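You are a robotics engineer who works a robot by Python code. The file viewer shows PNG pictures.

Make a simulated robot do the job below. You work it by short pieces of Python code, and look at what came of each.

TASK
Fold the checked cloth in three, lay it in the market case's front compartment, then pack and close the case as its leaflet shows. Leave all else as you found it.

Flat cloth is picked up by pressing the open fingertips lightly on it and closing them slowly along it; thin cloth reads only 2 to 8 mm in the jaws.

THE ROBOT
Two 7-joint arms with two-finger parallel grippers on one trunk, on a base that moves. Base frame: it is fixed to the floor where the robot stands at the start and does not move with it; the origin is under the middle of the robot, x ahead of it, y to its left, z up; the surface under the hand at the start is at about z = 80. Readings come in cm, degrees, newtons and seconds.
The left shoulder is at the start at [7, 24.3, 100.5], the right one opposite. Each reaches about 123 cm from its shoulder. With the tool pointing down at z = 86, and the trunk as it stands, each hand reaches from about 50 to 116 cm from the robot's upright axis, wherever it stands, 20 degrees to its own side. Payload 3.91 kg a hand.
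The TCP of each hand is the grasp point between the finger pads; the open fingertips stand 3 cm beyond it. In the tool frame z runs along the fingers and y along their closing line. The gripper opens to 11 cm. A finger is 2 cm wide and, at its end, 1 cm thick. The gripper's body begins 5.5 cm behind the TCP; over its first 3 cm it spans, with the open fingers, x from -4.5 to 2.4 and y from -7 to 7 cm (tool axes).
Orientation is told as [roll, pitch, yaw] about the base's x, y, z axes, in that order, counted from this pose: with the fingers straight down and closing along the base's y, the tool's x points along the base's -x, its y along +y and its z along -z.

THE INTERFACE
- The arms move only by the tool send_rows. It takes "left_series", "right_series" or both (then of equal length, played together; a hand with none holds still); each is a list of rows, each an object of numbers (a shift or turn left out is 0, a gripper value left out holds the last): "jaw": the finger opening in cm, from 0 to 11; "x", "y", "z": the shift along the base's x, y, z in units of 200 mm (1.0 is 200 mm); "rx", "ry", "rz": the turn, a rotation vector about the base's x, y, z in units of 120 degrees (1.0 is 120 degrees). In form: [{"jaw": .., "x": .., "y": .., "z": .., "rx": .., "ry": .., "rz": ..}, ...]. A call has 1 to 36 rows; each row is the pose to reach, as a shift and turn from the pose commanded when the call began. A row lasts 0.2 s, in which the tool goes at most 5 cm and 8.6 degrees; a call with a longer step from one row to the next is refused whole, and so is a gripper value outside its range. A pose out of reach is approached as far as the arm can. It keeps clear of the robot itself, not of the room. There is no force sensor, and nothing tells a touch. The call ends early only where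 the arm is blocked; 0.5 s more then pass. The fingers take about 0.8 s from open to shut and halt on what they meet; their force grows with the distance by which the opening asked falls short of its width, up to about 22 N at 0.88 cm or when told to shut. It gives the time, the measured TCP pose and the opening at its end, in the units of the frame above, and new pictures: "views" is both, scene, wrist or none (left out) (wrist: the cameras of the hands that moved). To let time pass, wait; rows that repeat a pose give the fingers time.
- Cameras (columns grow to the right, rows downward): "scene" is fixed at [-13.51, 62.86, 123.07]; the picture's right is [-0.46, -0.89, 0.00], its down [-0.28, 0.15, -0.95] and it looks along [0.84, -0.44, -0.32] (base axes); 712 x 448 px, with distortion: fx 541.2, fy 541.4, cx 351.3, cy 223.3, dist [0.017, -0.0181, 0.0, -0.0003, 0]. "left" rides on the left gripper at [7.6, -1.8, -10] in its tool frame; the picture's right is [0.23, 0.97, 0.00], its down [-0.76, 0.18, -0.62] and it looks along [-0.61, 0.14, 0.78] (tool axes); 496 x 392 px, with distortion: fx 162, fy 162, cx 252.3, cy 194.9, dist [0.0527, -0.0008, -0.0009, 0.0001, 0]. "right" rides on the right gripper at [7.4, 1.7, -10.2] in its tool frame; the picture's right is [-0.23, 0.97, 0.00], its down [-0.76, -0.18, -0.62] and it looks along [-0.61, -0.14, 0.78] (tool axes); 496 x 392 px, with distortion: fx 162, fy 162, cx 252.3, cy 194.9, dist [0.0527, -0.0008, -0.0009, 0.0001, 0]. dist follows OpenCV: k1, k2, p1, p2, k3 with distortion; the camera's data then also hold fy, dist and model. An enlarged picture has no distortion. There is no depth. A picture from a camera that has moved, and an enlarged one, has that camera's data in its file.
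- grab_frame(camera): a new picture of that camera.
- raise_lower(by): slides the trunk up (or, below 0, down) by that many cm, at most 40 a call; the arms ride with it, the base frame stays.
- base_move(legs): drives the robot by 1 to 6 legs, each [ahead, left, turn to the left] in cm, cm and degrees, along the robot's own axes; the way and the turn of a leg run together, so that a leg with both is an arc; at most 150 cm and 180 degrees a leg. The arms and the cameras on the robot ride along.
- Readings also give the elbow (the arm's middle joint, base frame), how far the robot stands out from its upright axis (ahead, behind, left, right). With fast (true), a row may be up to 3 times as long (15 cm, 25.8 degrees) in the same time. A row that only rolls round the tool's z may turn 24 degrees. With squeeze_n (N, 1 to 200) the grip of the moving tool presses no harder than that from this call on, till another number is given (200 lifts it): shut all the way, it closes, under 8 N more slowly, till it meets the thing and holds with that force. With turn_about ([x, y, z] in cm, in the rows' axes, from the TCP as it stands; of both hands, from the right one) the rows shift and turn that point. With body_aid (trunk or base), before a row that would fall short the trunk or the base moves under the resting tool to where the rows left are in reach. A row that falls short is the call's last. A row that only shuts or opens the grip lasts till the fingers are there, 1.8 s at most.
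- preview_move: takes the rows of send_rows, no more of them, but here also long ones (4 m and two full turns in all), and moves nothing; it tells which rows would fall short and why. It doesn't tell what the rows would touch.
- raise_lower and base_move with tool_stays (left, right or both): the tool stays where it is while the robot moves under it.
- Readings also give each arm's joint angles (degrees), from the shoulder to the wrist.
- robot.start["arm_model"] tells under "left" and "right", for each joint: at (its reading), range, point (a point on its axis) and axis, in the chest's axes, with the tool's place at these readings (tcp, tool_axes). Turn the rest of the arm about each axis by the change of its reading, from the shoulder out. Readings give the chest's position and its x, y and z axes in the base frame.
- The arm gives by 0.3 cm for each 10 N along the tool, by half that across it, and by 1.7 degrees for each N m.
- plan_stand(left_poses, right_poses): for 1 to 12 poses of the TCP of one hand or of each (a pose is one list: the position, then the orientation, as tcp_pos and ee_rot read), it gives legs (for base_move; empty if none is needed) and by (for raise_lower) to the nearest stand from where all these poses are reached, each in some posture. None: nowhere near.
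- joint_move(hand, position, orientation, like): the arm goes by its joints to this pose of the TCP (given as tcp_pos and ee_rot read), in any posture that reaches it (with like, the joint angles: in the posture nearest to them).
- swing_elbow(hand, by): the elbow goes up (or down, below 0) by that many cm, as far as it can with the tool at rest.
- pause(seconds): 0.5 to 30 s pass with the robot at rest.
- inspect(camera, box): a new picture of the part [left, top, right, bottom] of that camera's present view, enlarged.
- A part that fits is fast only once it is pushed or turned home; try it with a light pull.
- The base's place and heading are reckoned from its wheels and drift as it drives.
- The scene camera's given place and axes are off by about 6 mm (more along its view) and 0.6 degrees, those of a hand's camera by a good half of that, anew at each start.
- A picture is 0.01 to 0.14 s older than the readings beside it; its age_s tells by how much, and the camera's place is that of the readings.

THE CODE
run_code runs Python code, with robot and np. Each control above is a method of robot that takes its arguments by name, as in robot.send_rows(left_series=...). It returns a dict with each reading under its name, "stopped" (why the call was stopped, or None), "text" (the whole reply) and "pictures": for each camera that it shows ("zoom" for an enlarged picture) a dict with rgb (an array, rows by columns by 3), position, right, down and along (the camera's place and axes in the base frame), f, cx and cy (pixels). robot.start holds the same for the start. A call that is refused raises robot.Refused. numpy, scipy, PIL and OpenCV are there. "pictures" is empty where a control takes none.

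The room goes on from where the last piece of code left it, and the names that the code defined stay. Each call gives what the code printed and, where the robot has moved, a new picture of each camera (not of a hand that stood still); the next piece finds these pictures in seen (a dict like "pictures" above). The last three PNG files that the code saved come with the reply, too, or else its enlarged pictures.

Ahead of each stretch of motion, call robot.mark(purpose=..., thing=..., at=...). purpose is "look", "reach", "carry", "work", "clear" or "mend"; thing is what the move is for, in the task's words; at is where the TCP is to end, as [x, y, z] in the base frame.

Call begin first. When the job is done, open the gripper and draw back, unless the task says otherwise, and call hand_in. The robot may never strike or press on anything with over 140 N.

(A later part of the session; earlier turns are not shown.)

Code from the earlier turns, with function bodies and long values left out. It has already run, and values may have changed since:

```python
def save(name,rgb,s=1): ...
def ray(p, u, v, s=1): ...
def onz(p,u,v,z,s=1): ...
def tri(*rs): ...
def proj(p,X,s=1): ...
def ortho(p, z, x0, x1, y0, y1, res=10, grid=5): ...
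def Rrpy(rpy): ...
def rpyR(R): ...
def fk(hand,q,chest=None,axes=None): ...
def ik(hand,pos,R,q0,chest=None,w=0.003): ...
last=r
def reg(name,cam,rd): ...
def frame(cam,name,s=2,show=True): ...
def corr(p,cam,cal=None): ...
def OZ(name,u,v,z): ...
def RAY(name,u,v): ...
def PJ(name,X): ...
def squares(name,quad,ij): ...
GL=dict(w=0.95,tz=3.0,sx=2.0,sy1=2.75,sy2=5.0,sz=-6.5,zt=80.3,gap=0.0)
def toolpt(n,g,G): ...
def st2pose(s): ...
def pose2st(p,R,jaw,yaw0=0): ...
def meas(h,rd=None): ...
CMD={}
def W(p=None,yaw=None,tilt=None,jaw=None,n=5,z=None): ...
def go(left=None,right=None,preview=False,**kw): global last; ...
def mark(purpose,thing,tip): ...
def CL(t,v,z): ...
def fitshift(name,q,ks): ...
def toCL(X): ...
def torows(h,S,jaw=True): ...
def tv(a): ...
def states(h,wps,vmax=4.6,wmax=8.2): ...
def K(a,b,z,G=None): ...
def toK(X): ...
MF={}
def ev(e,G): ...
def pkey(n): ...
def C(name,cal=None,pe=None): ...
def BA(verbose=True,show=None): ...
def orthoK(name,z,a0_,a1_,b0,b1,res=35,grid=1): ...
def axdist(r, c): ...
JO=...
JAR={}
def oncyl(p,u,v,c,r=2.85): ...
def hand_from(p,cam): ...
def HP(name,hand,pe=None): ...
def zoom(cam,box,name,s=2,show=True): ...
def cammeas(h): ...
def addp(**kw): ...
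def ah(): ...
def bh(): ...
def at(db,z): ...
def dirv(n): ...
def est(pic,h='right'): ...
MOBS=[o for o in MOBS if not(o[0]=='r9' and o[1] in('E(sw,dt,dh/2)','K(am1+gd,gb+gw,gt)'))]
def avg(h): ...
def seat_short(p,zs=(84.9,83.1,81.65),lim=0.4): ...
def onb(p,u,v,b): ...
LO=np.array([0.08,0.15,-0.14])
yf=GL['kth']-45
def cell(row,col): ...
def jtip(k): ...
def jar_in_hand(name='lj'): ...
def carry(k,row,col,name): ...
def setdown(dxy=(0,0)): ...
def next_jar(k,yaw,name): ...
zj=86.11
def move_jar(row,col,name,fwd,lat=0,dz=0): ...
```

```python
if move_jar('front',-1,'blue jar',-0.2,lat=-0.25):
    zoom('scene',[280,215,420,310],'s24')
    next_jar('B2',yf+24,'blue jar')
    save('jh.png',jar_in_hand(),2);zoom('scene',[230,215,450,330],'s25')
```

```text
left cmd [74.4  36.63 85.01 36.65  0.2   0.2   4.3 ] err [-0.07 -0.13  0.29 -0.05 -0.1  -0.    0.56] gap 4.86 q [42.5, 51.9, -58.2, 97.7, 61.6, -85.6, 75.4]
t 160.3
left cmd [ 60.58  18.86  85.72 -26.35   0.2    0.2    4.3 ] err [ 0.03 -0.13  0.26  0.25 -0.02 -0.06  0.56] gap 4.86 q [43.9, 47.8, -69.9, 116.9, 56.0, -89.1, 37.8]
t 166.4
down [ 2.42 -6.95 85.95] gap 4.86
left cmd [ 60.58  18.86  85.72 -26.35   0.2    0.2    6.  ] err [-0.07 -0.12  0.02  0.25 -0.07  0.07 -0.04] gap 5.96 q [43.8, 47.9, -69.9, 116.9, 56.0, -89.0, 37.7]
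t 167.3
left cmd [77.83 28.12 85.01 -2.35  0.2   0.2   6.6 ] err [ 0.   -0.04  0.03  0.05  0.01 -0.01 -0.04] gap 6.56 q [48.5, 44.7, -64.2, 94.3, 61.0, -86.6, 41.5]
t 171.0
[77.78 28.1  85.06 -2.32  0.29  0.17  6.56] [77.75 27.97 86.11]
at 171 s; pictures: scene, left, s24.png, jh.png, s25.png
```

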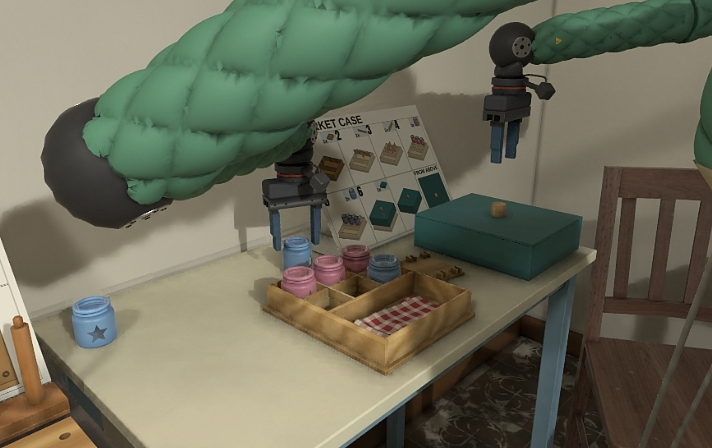

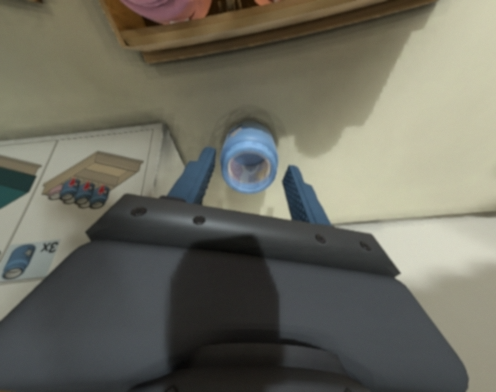

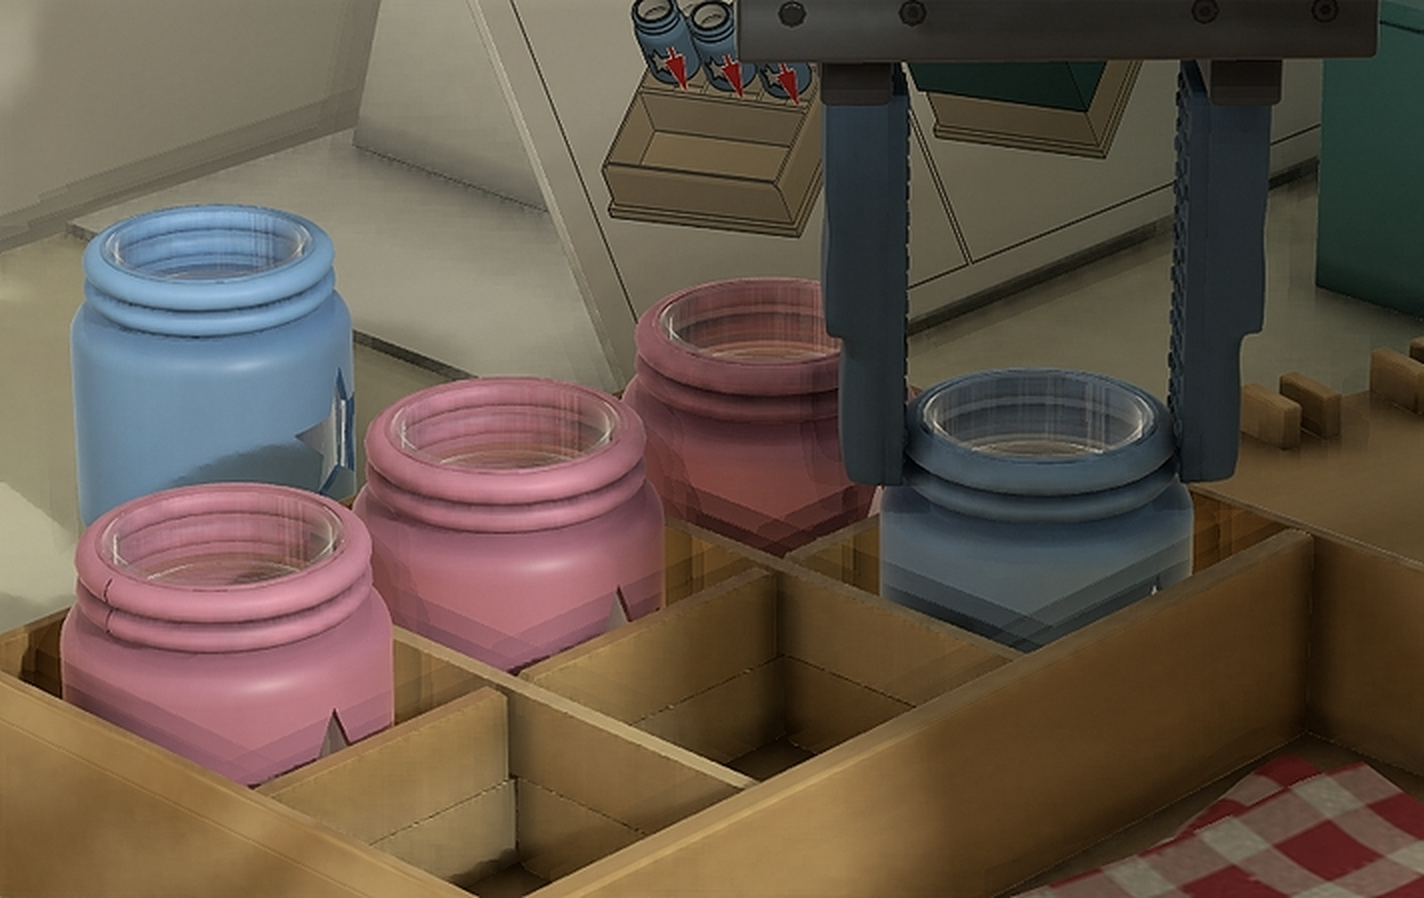

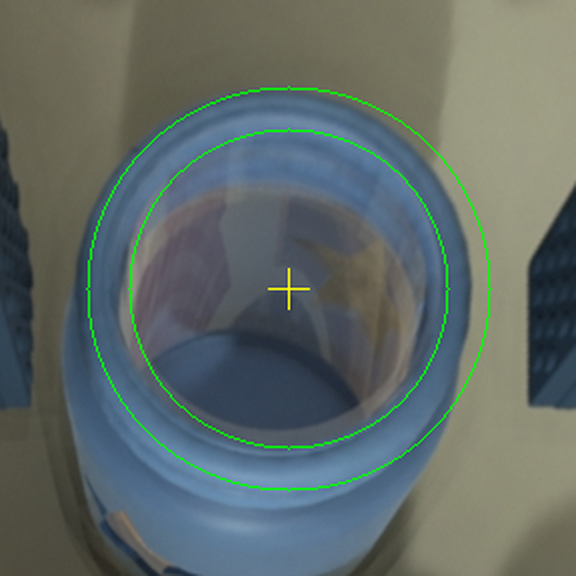

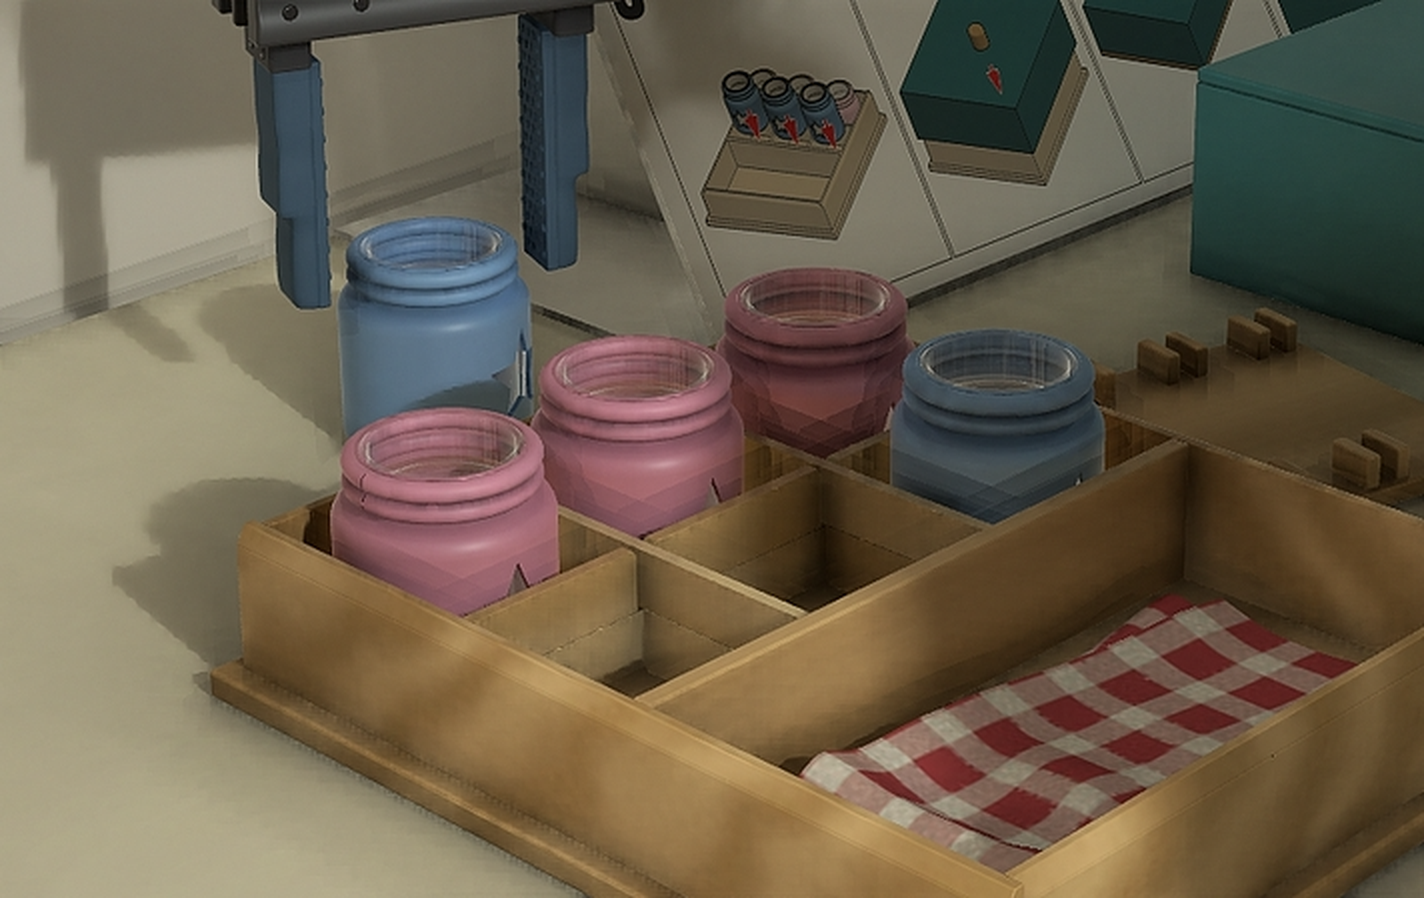

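```python
zoom('scene',[0,220,140,400],'s26')
f0=frame('scene','s27',1,False)
X,e=tri(RAY('s27',50,383),RAY('L0',709,365));print('corner',X,toK(X),e)
print('edge',onb('s27',0,238,toK(X)[1]))
X,e=tri(RAY('s27',17,317),RAY('L0',868,390));print('peg',X,toK(X),e)
```

```text
corner [58.8  70.53 80.21] [17.29 42.72 80.21] [0.0, 0.0]
edge [26.29 42.72 98.14]
peg [52.72 71.58 92.93] [11.86 45.66 92.93] [0.22, 0.22]
at 171 s; pictures: s26.png
```

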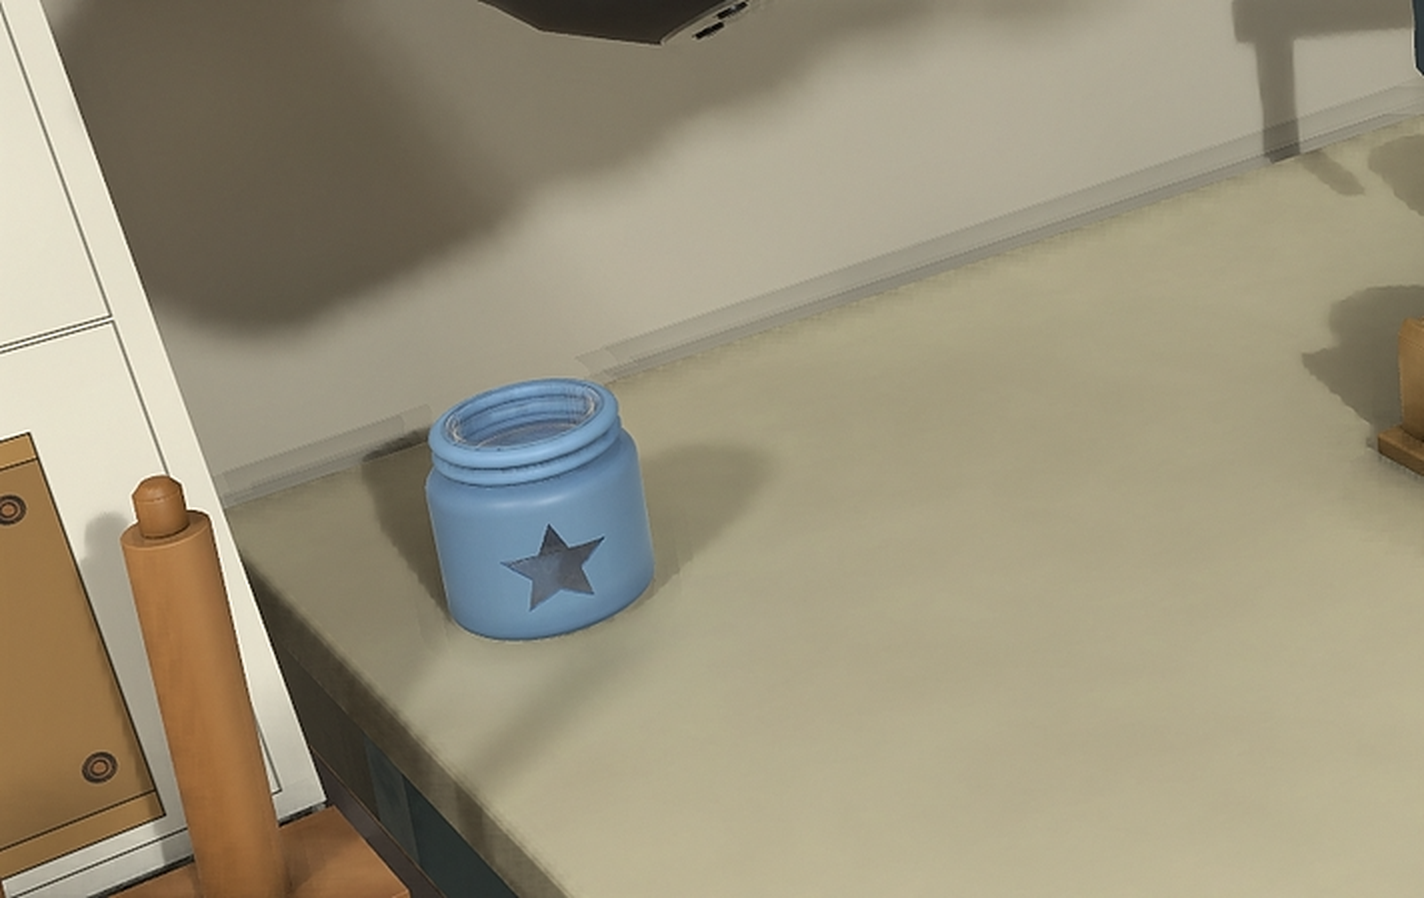

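```python
JAR['B3'][:2]=[67.95,64.2]
if move_jar('front',0,'blue jar',-0.03,lat=-0.2):
    zoom('scene',[270,225,420,320],'s24')
    next_jar('B3',yf-15,'blue jar')
    save('jh.png',jar_in_hand(),2);zoom('scene',[0,190,300,390],'s25')
```

```text
left cmd [77.82 27.92 85.01 -2.35  0.2   0.2   4.3 ] err [-0.12 -0.08  0.14  0.05 -0.09 -0.    0.56] gap 4.86 q [48.5, 44.6, -64.2, 94.4, 61.0, -86.7, 41.6]
t 171.9
left cmd [ 58.26  25.36  85.72 -26.35   0.2    0.2    4.3 ] err [-0.15 -0.04  0.13 -0.05 -0.07 -0.15  0.56] gap 4.86 q [41.2, 55.5, -68.4, 120.1, 56.9, -85.6, 34.2]
t 177.0
down [ 2.15  0.04 85.87] gap 4.86
left cmd [ 58.26  25.36  85.72 -26.35   0.2    0.2    6.  ] err [-0.15  0.02  0.11 -0.05 -0.16 -0.11 -0.04] gap 5.96 q [41.2, 55.5, -68.4, 119.9, 57.1, -85.5, 34.0]
t 177.5
left cmd [ 68.03  64.35  85.01 -41.35   0.2    0.2    6.6 ] err [-0.1   0.01  0.27  0.05 -0.13 -0.12 -0.02] gap 6.58 q [41.9, 72.4, -62.9, 91.0, 75.5, -70.8, -23.6]
t 182.6
[ 67.9   64.37  85.25 -41.2    0.06   0.04   6.58] [67.95 64.2  86.11]
at 183 s; pictures: scene, left, s24.png, jh.png, s25.png
```

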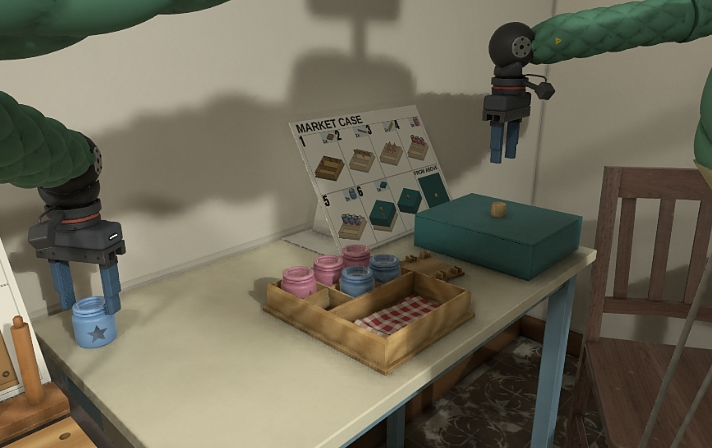

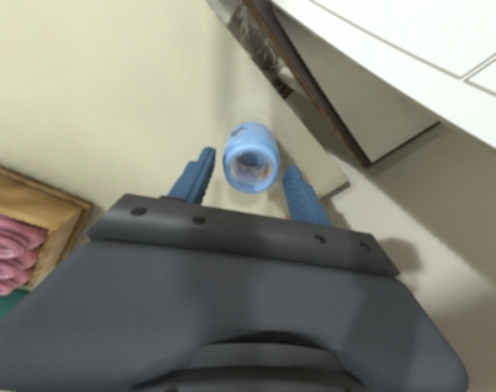

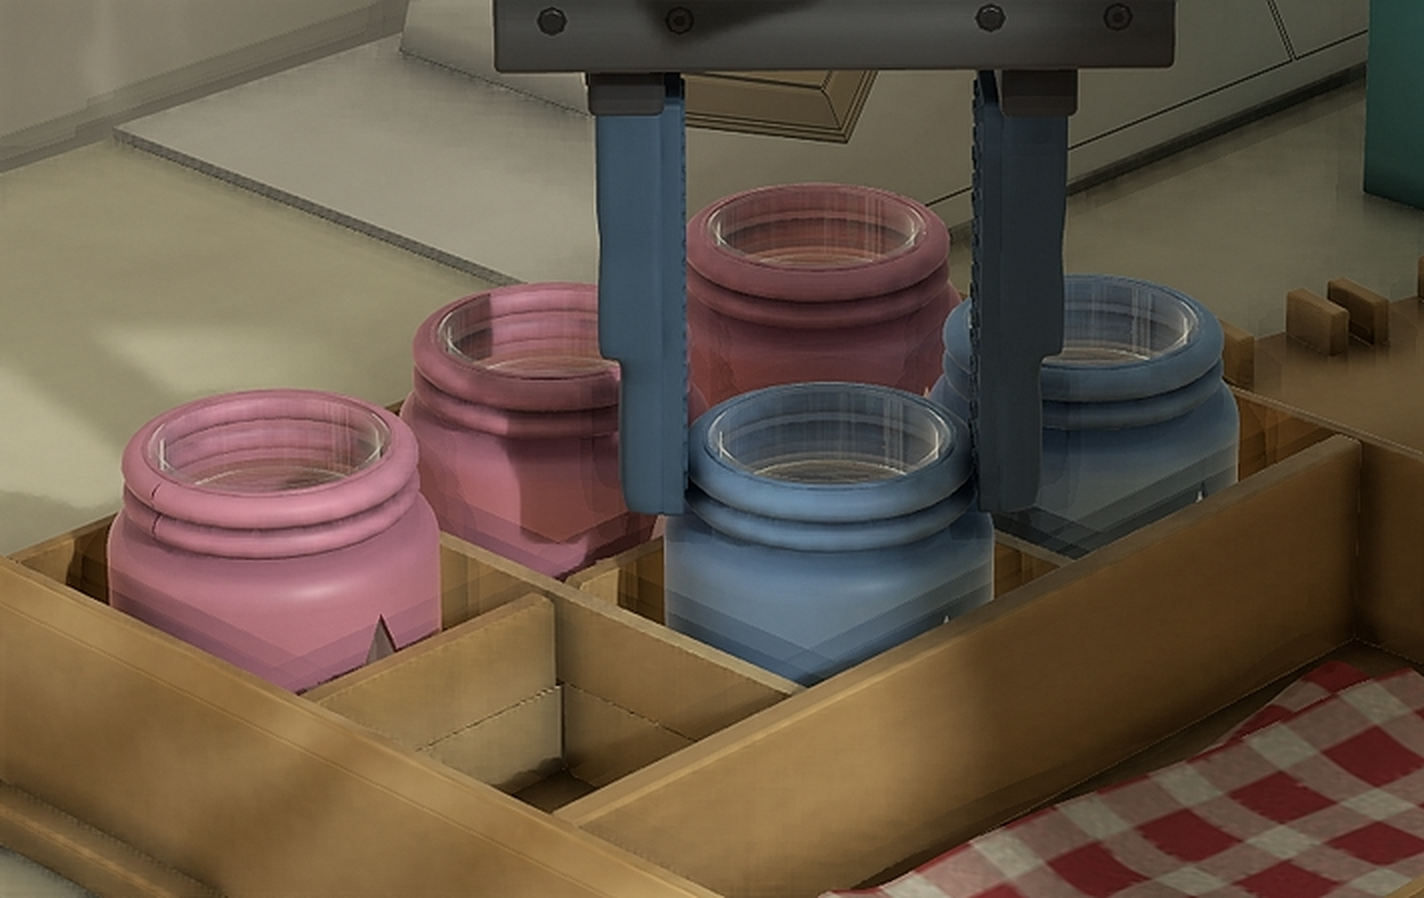

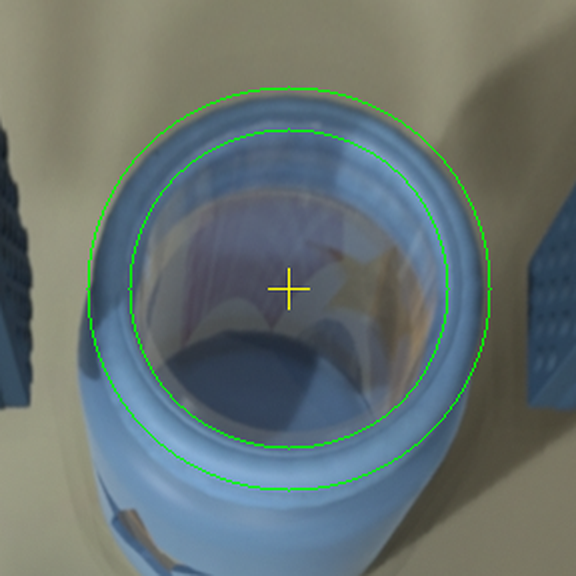

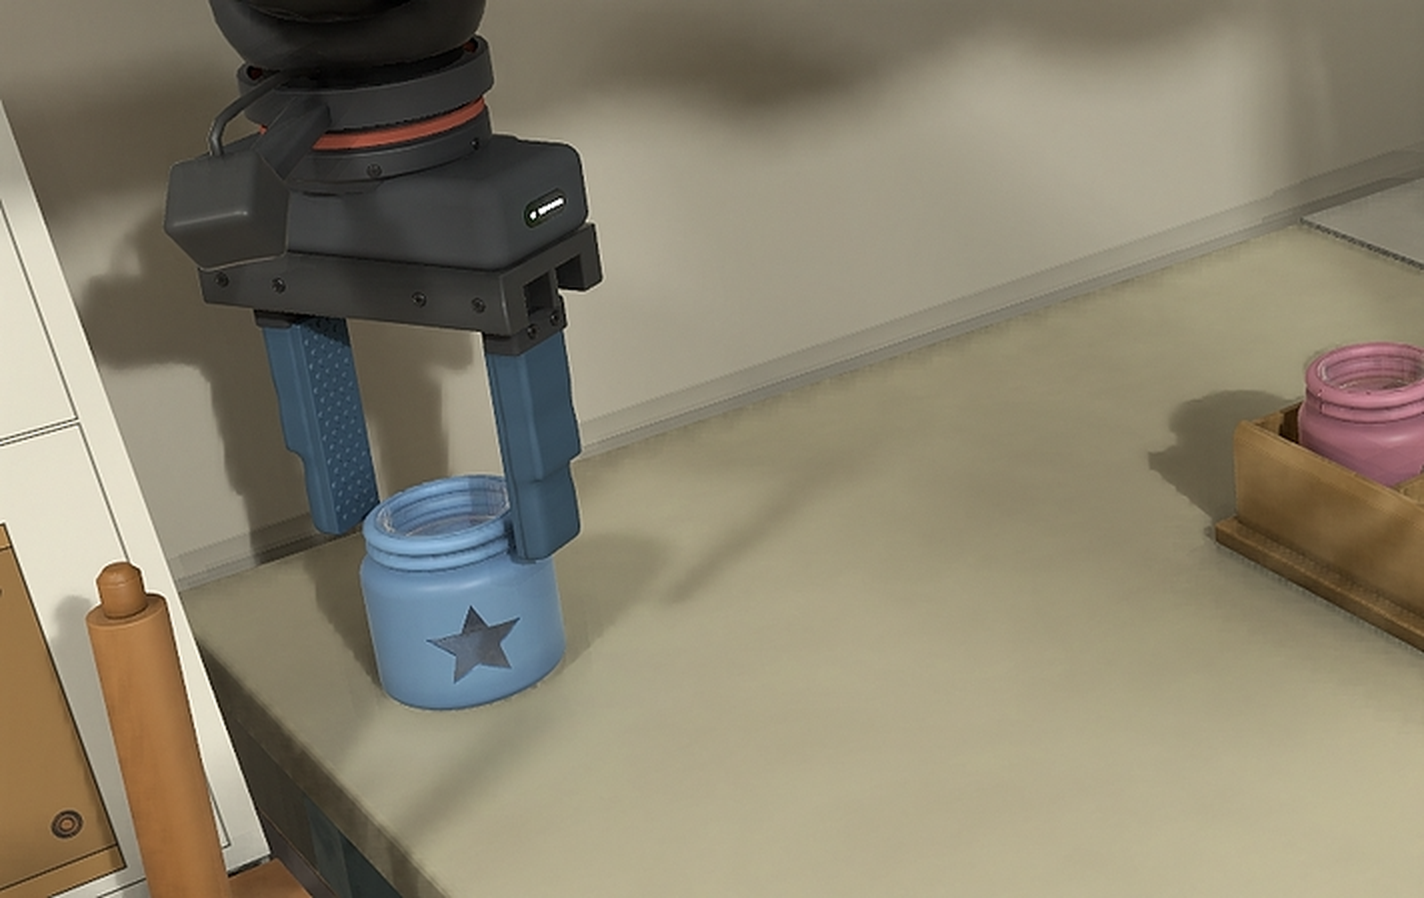

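```python
if move_jar('front',1,'blue jar',-0.03,dz=-0.1):
    mark('clear','blue jar',K(0,27,97))
    go(left=[W(jaw=6.0,n=1)])
    go(left=[W(z=88.5,n=2),W(K(2,9,93),n=3),W(K(0,27,97),yaw=GL['kth'],n=8)])
    zoom('scene',[250,230,490,385],'s28');zoom('left',[0,0,260,215],'l17');zoom('scene',[405,185,595,290],'s29')
```

```text
left cmd [ 68.03  64.35  84.91 -41.35   0.2    0.2    4.3 ] err [-0.1   0.06  0.25  0.05 -0.13 -0.12  0.58] gap 4.88 q [41.8, 72.3, -62.9, 90.8, 75.6, -70.6, -23.7]
t 183.4
left cmd [ 56.1   31.78  85.72 -26.35   0.2    0.2    4.3 ] err [ 0.06 -0.03  0.21  0.05 -0.16 -0.11  0.58] gap 4.88 q [39.8, 62.9, -68.1, 121.7, 58.8, -81.1, 30.5]
t 190.2
down [ 2.4   6.77 85.95] gap 4.88
left cmd [ 56.1   31.78  85.72 -26.35   0.2    0.2    6.  ] err [-0.04 -0.1   0.09 -0.25 -0.16  0.11 -0.01] gap 5.99 q [39.7, 62.9, -68.1, 121.6, 58.9, -81.0, 30.4]
t 191.2
left cmd [47.45 50.1  97.   18.65  0.2   0.2   6.  ] err [-0.14 -0.01  0.06  0.15 -0.01 -0.14 -0.01] gap 5.99 q [36.2, 91.1, -61.9, 130.1, 73.0, -70.1, 61.1]
t 194.5
at 194 s; pictures: scene, left, s28.png, l17.png, s29.png
```

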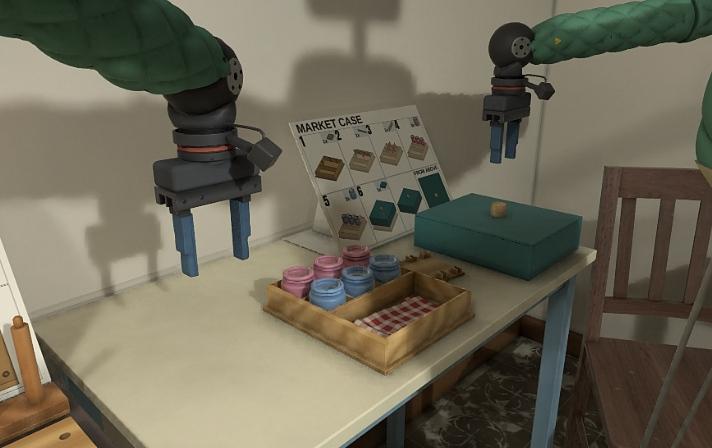

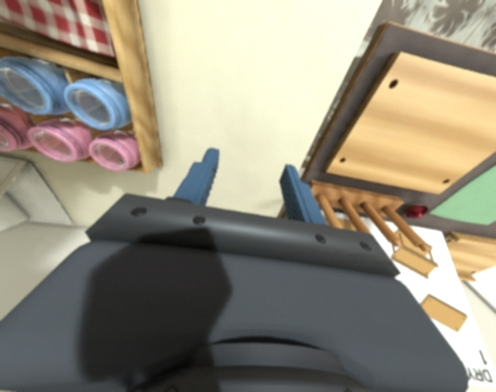

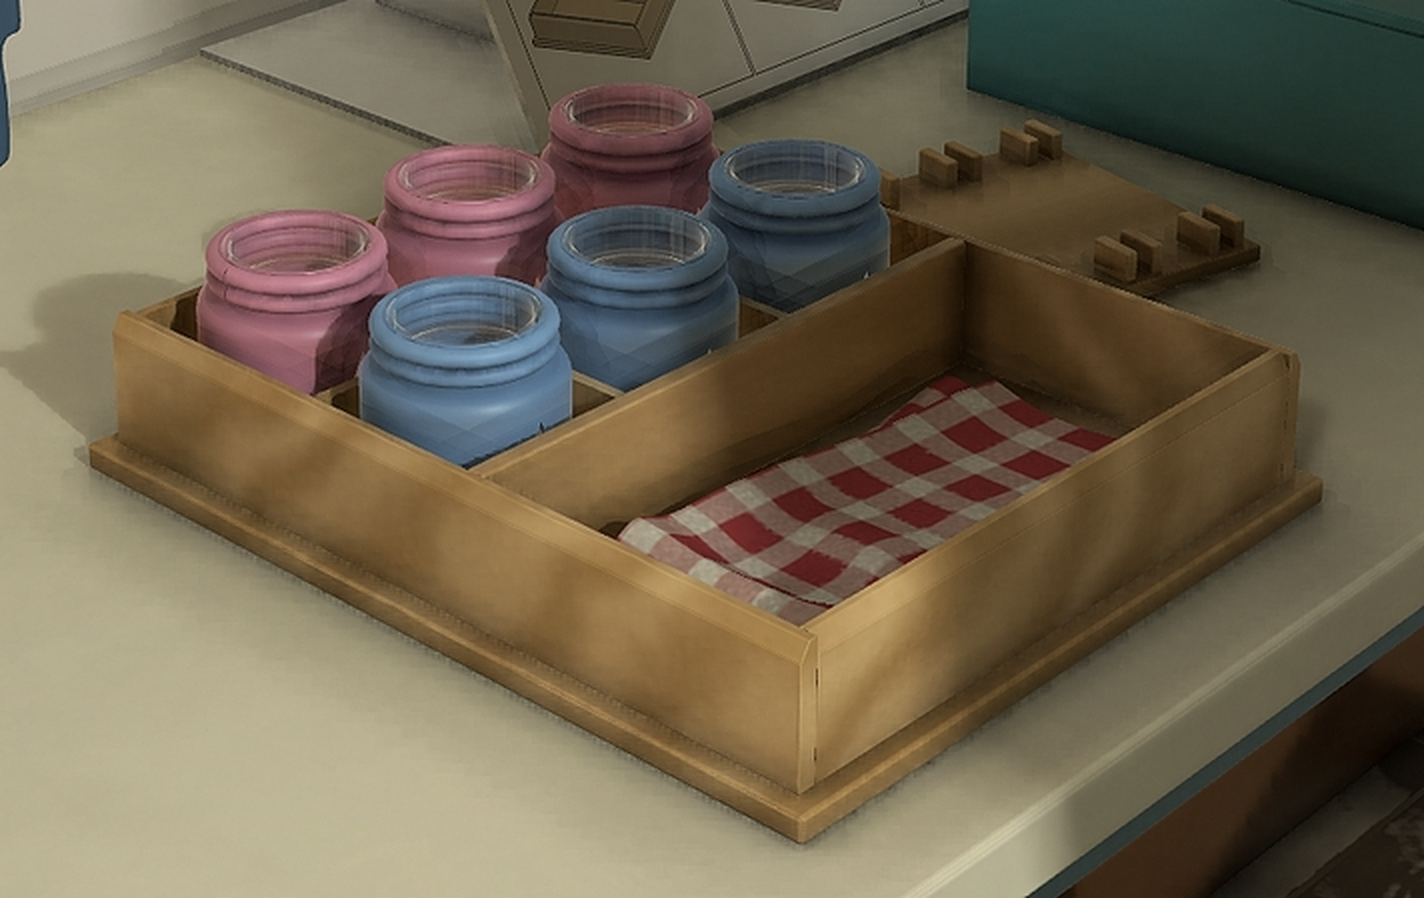

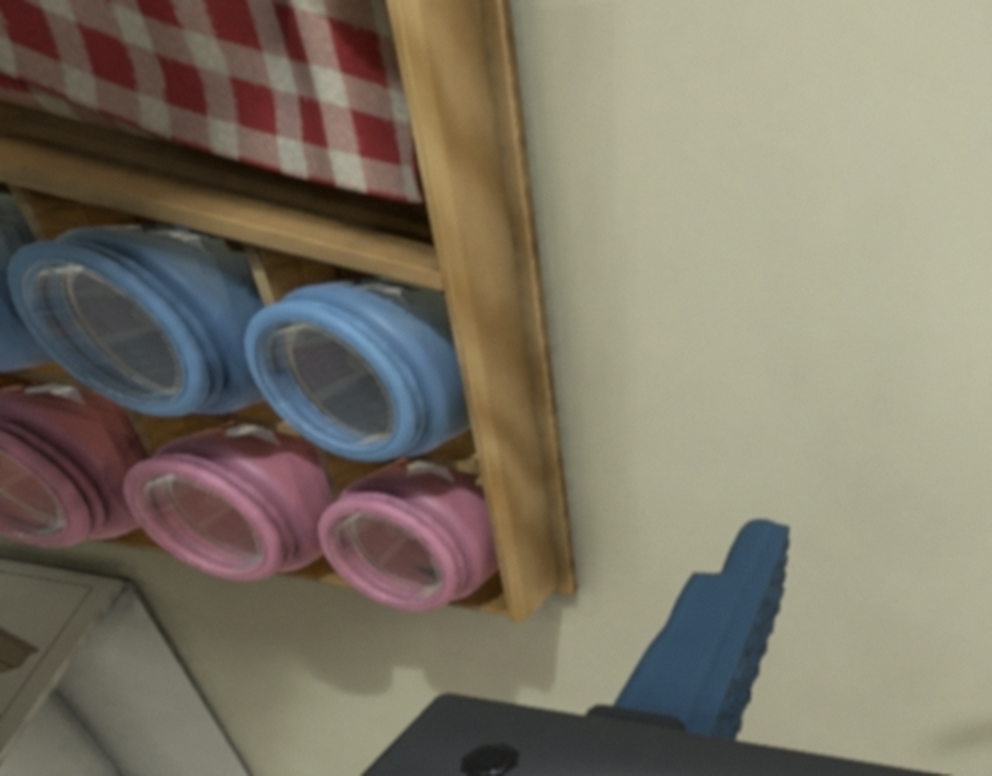

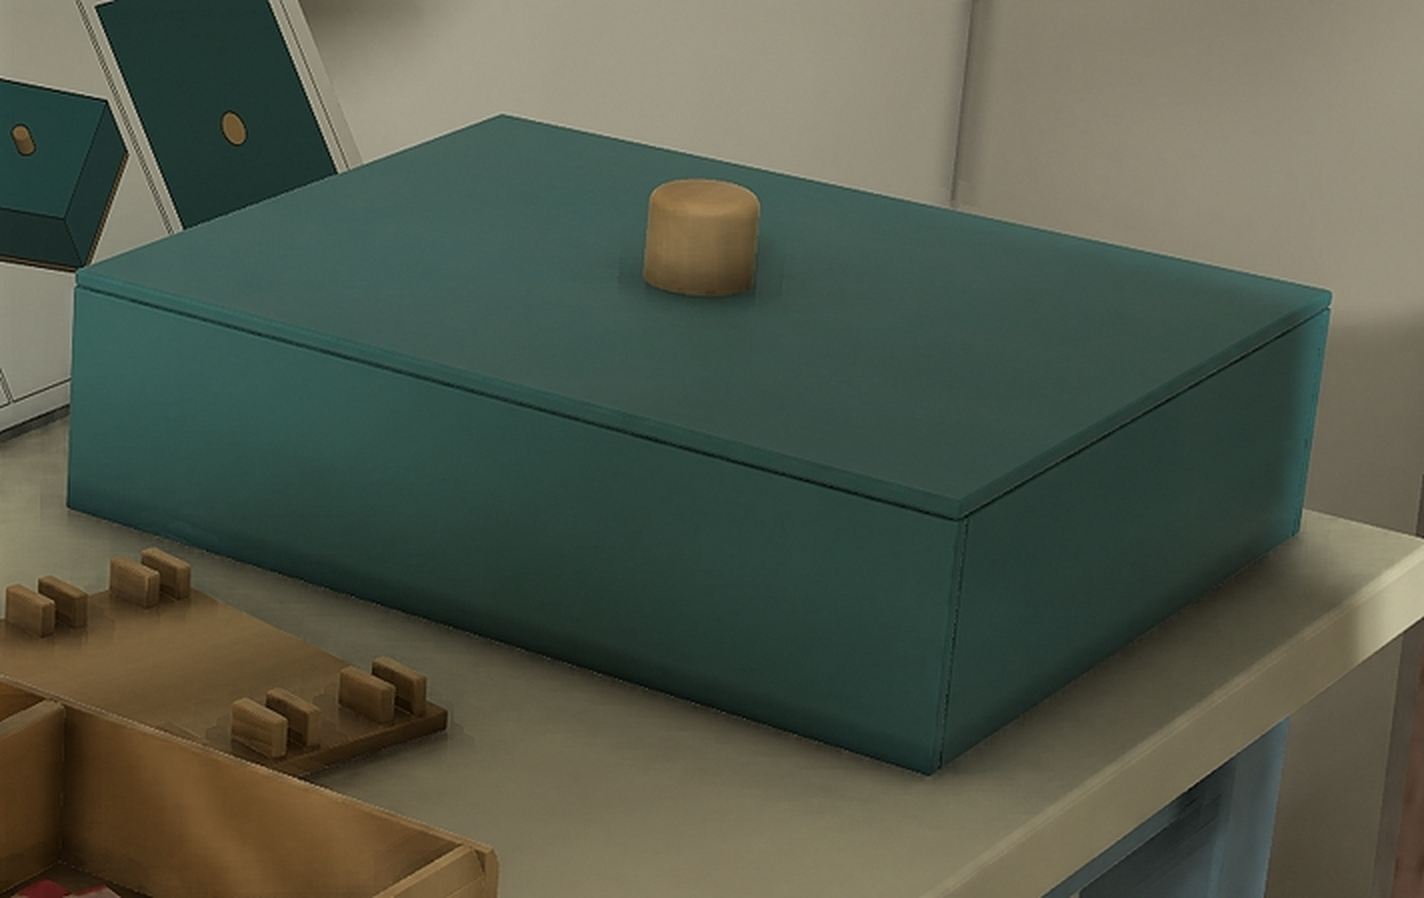

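```python
print('case corners',PJ('s28',[ev(e,GL) for e in['K(-A,B,kt)','K(-A-ww,B+ww,kf)','K(am0,-B,kt)','K(A+ww,B+ww,kf)']]).tolist())
for nm,a,b in[('blueL',(464,310),(325,378)),('blueM',(637,237),(103,325)),('pinkL',(296,242),(383,552)),('pinkM',(469,174),(197,518))]:
    X,e=tri(RAY('s28',*a),RAY('l17',*b));print(nm,toK(X),e)
for nm,a in[('pinkR',(632,112)),('blueR',(794,168))]: print(nm,toK(OZ('s28',*a,86.9)))
addp(lx=(69.2,2),ly=(-14.3,2),lth=(20,5),LA=(13.4,1),LB=(11.2,1),lt=(87.1,1),kh=(2.3,1))
def Lf(a,b,z,G):
    t=np.radians(G['lth']); return np.array([G['lx']+a*np.cos(t)-b*np.sin(t),G['ly']+a*np.sin(t)+b*np.cos(t),z])
MF['L']=Lf
MOBS+=[('s29','L(LA,LB,lt)',77,271,2.5),('s29','L(LA,-LB,lt)',503,114,2.5),('s29','L(-LA,-LB,lt)',1332,292,2.5),('s29','L(-LA,LB,lt)',960,500,2.5),('s29','L(LA,LB,zt)',68,508,2.5),('s29','L(-LA,LB,zt)',931,775,2.5),('s29','L(-LA,-LB,zt)',1298,536,2.5),
('r17','L(-LA,-LB,lt)',96,59,2),('r17','L(LA,LB,lt)',844,679,2),('s29','L(0,0,lt+kh)',705,195,3),('r17','L(0,0,lt+kh)',571,477,3),('rfr','L(LA,LB,lt)',664,337,2)]
BA(show=['s29','r17','rfr'])
c=np.array([GL['lx'],GL['ly']]);print('knob r',axdist(RAY('s29',646,240),c),axdist(RAY('s29',758,245),c),axdist(RAY('r17',529,468),c),axdist(RAY('r17',612,462),c))
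print(est('r17'),CMD['right'])
```

```text
case corners [[798.5081607565654, 626.1680037699438], [798.9816126185463, 794.2218466569909], [964.7343560965566, 242.02136532356445], [119.29460886644057, 441.94121783691804]]
blueL [ 2.08  6.9  87.1 ] [0.06, 0.06]
blueM [ 1.97  0.38 87.11] [0.02, 0.02]
pinkL [ 8.73  6.96 87.06] [0.1, 0.1]
pinkM [ 8.77  0.27 87.06] [0.08, 0.08]
pinkR [ 8.89 -6.72 86.9 ]
blueR [ 2.32 -6.73 86.9 ]
r17 rms 0.9 []
rfr rms 0.4 []
rfr tool rms 1.0 2.9
s29 rms 1.2 []
{'scene': array([-0.61,  0.23,  0.19, -0.49, -0.13,  0.26]), 'left': array([ 0.06,  0.6 , -0.33, -0.28, -0.07,  0.04]), 'right': array([-0.24,  0.29,  0.09,  0.32,  0.63, -0.27])}
w=0.99(0.01) tz=3.06(0.09) sx=2.38(0.02) sy1=2.52(0.01) sy2=4.59(0.01) sz=-6.36(0.09) zt=79.94(0.10) gap=0.10(0.01) kx=56.08(0.03) ky=24.51(0.03) kth=18.65(0.06) A=12.14(0.02) B=9.96(0.02) kf=80.73(0.10) kt=84.67(0.10) am0=-1.61(0.02) am1=-1.10(0.02) ww=0.62(0.02) mg=0.64(0.03) gb=3.40(0.02) ga=5.52(0.04) gw=0.60(0.01) gd=0.46(0.02) gt=84.32(0.10) da=5.42(0.05) db=-0.23(0.05) dz=85.51(0.10) dy=0.02(0.29) dr=-0.05(0.20) dl=9.88(0.06) dt=0.19(0.01) dh=3.35(0.04) ea=5.49(0.04) eb=3.40(0.04) ez=85.70(0.10) ey=-0.14(0.21) er=0.05(0.21) el=6.45(0.03) sw=0.29(0.03) lx=69.12(0.06) ly=-14.27(0.06) lth=18.66(0.11) LA=13.32(0.03) LB=11.17(0.04) lt=87.19(0.11) kh=2.51(0.09)
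ld_far [75.4   7.19 83.89]; ld_near [55.96  5.3  83.9 ]; lid_fl [78.19  0.58 87.12]; lid_nr [ 60.19 -29.18  87.06]; s1_far [71.75 10.48 83.92]; s1_near [58.92  9.15 83.88]; s2_far [72.44  3.33 83.92]; s2_near [59.62  2.04 83.88]; sl_f [68.96  6.59 83.98]; sl_n [62.23  5.94 83.93]; 
knob r -1.5214566950396193 1.5120271376895211 1.6020736556946775 -1.4554538723131811
[ 68.96 -14.12  99.07  19.92  -0.38  -0.02   5.02] [ 69.18 -14.27  99.    20.    -0.25  -0.2    5.  ]
at 194 s; pictures: none, as the robot has not moved
```

```python
kn=np.array([GL['lx'],GL['ly'],87.5]); mark('reach','lid',kn)
go(right=[W([kn[0]+.17,kn[1]-.03,91],yaw=GL['lth'],tilt=[0.05,-0.2],n=5),W(z=87.45,n=4)])
print(avg('right'))
zoom('right',[190,110,320,215],'r18');zoom('scene',[465,165,535,225],'s30')
```

```text
right cmd [ 69.29 -14.3   87.45  18.66   0.05  -0.2    5.  ] err [-0.03 -0.12  0.06  0.24 -0.14  0.17  0.02] gap 5.02 q [71.9, 41.9, -98.5, 106.4, -109.8, 74.4, -130.6]
t 196.7
[ 69.23 -14.28  87.57  18.88  -0.09  -0.05   5.02]
at 197 s; pictures: scene, right, r18.png, s30.png
```

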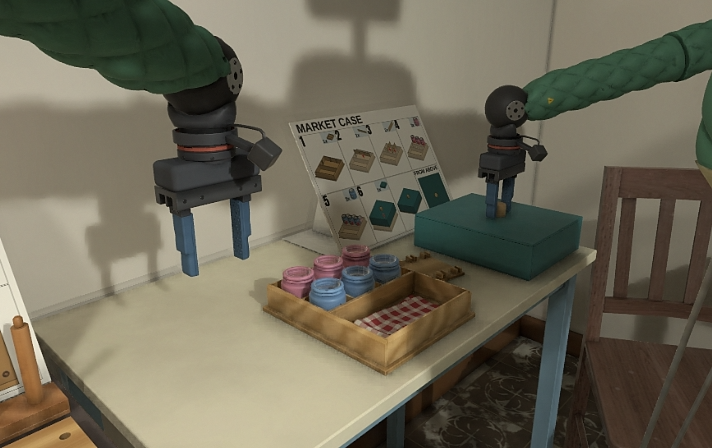

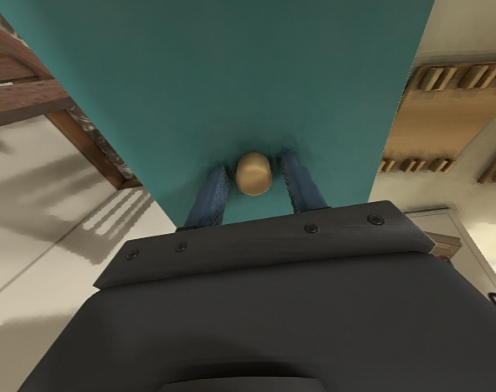

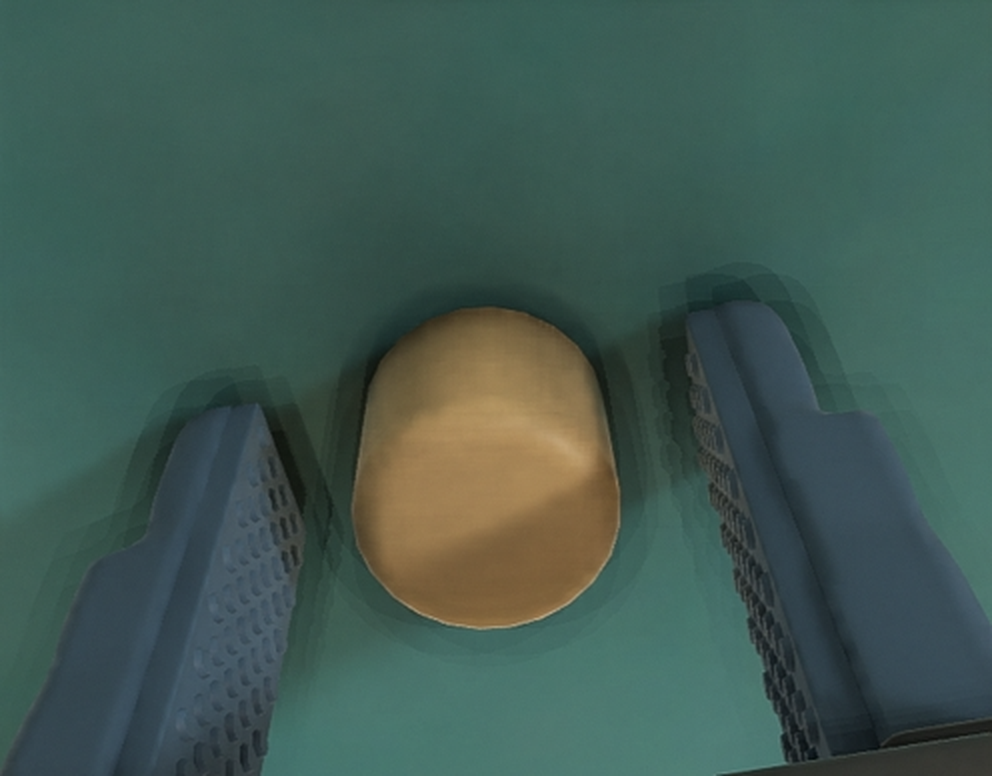

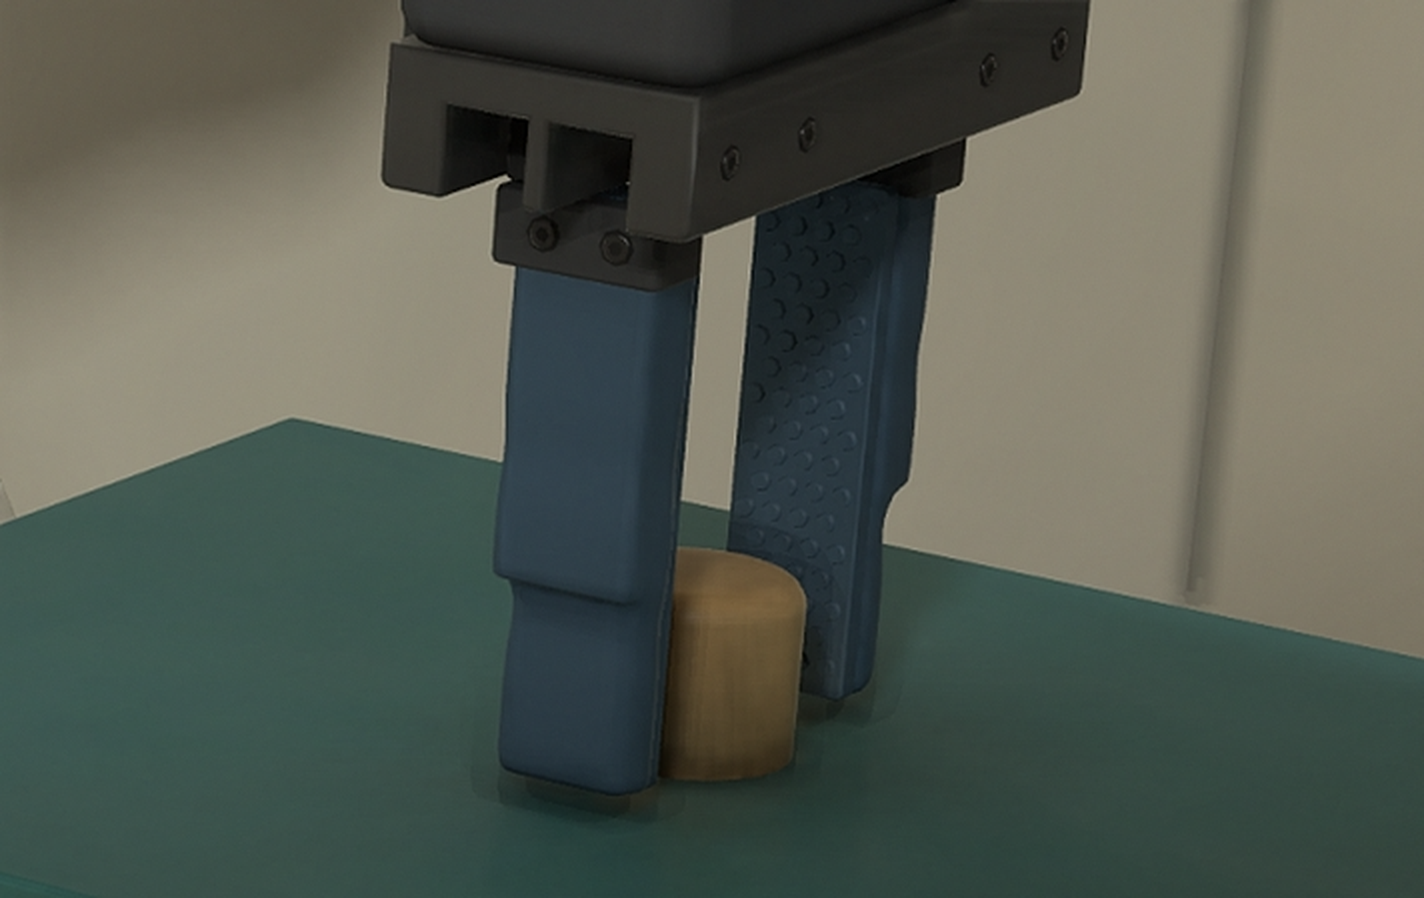

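```python
go(right=[W(jaw=0,n=1),W(n=1)])
mark('carry','lid',K(0,0,88.3))
wp=[W(z=90,n=4),W(K(.1,-37,96.5),n=4),W(K(.1,-20,97.5),n=5),W(K(.12,-2,97),n=6),W(K(.14,.08,95.1),yaw=GL['kth']+.2,n=4)]
go(right=wp,preview=True)
go(right=wp)
print(toK(avg('right')),avg('right')[3:])
zoom('scene',[245,195,495,385],'s31');zoom('left',[0,0,260,215],'l18');frame('right','r19')
```

```text
right cmd [ 69.29 -14.3   87.45  18.66   0.05  -0.2    0.  ] err [-0.25  0.02  0.14  0.24  0.2   0.08  2.93] gap 2.93 q [71.8, 42.1, -98.4, 106.6, -109.8, 74.1, -130.7]
t 197.6
right rows 23 max step [4.  0.1]
every row is in reach
right cmd [56.19 24.63 95.1  18.85  0.05 -0.2   0.  ] err [ 0.04 -0.06 -0.06 -0.05 -0.11  0.07  2.93] gap 2.93 q [73.3, 5.5, -96.6, 102.0, -108.6, 85.4, -100.7]
t 202.6
[ 0.19  0.08 95.08] [18.75  0.05 -0.05  2.93]
at 203 s; pictures: scene, right, s31.png, l18.png, r19.png
```

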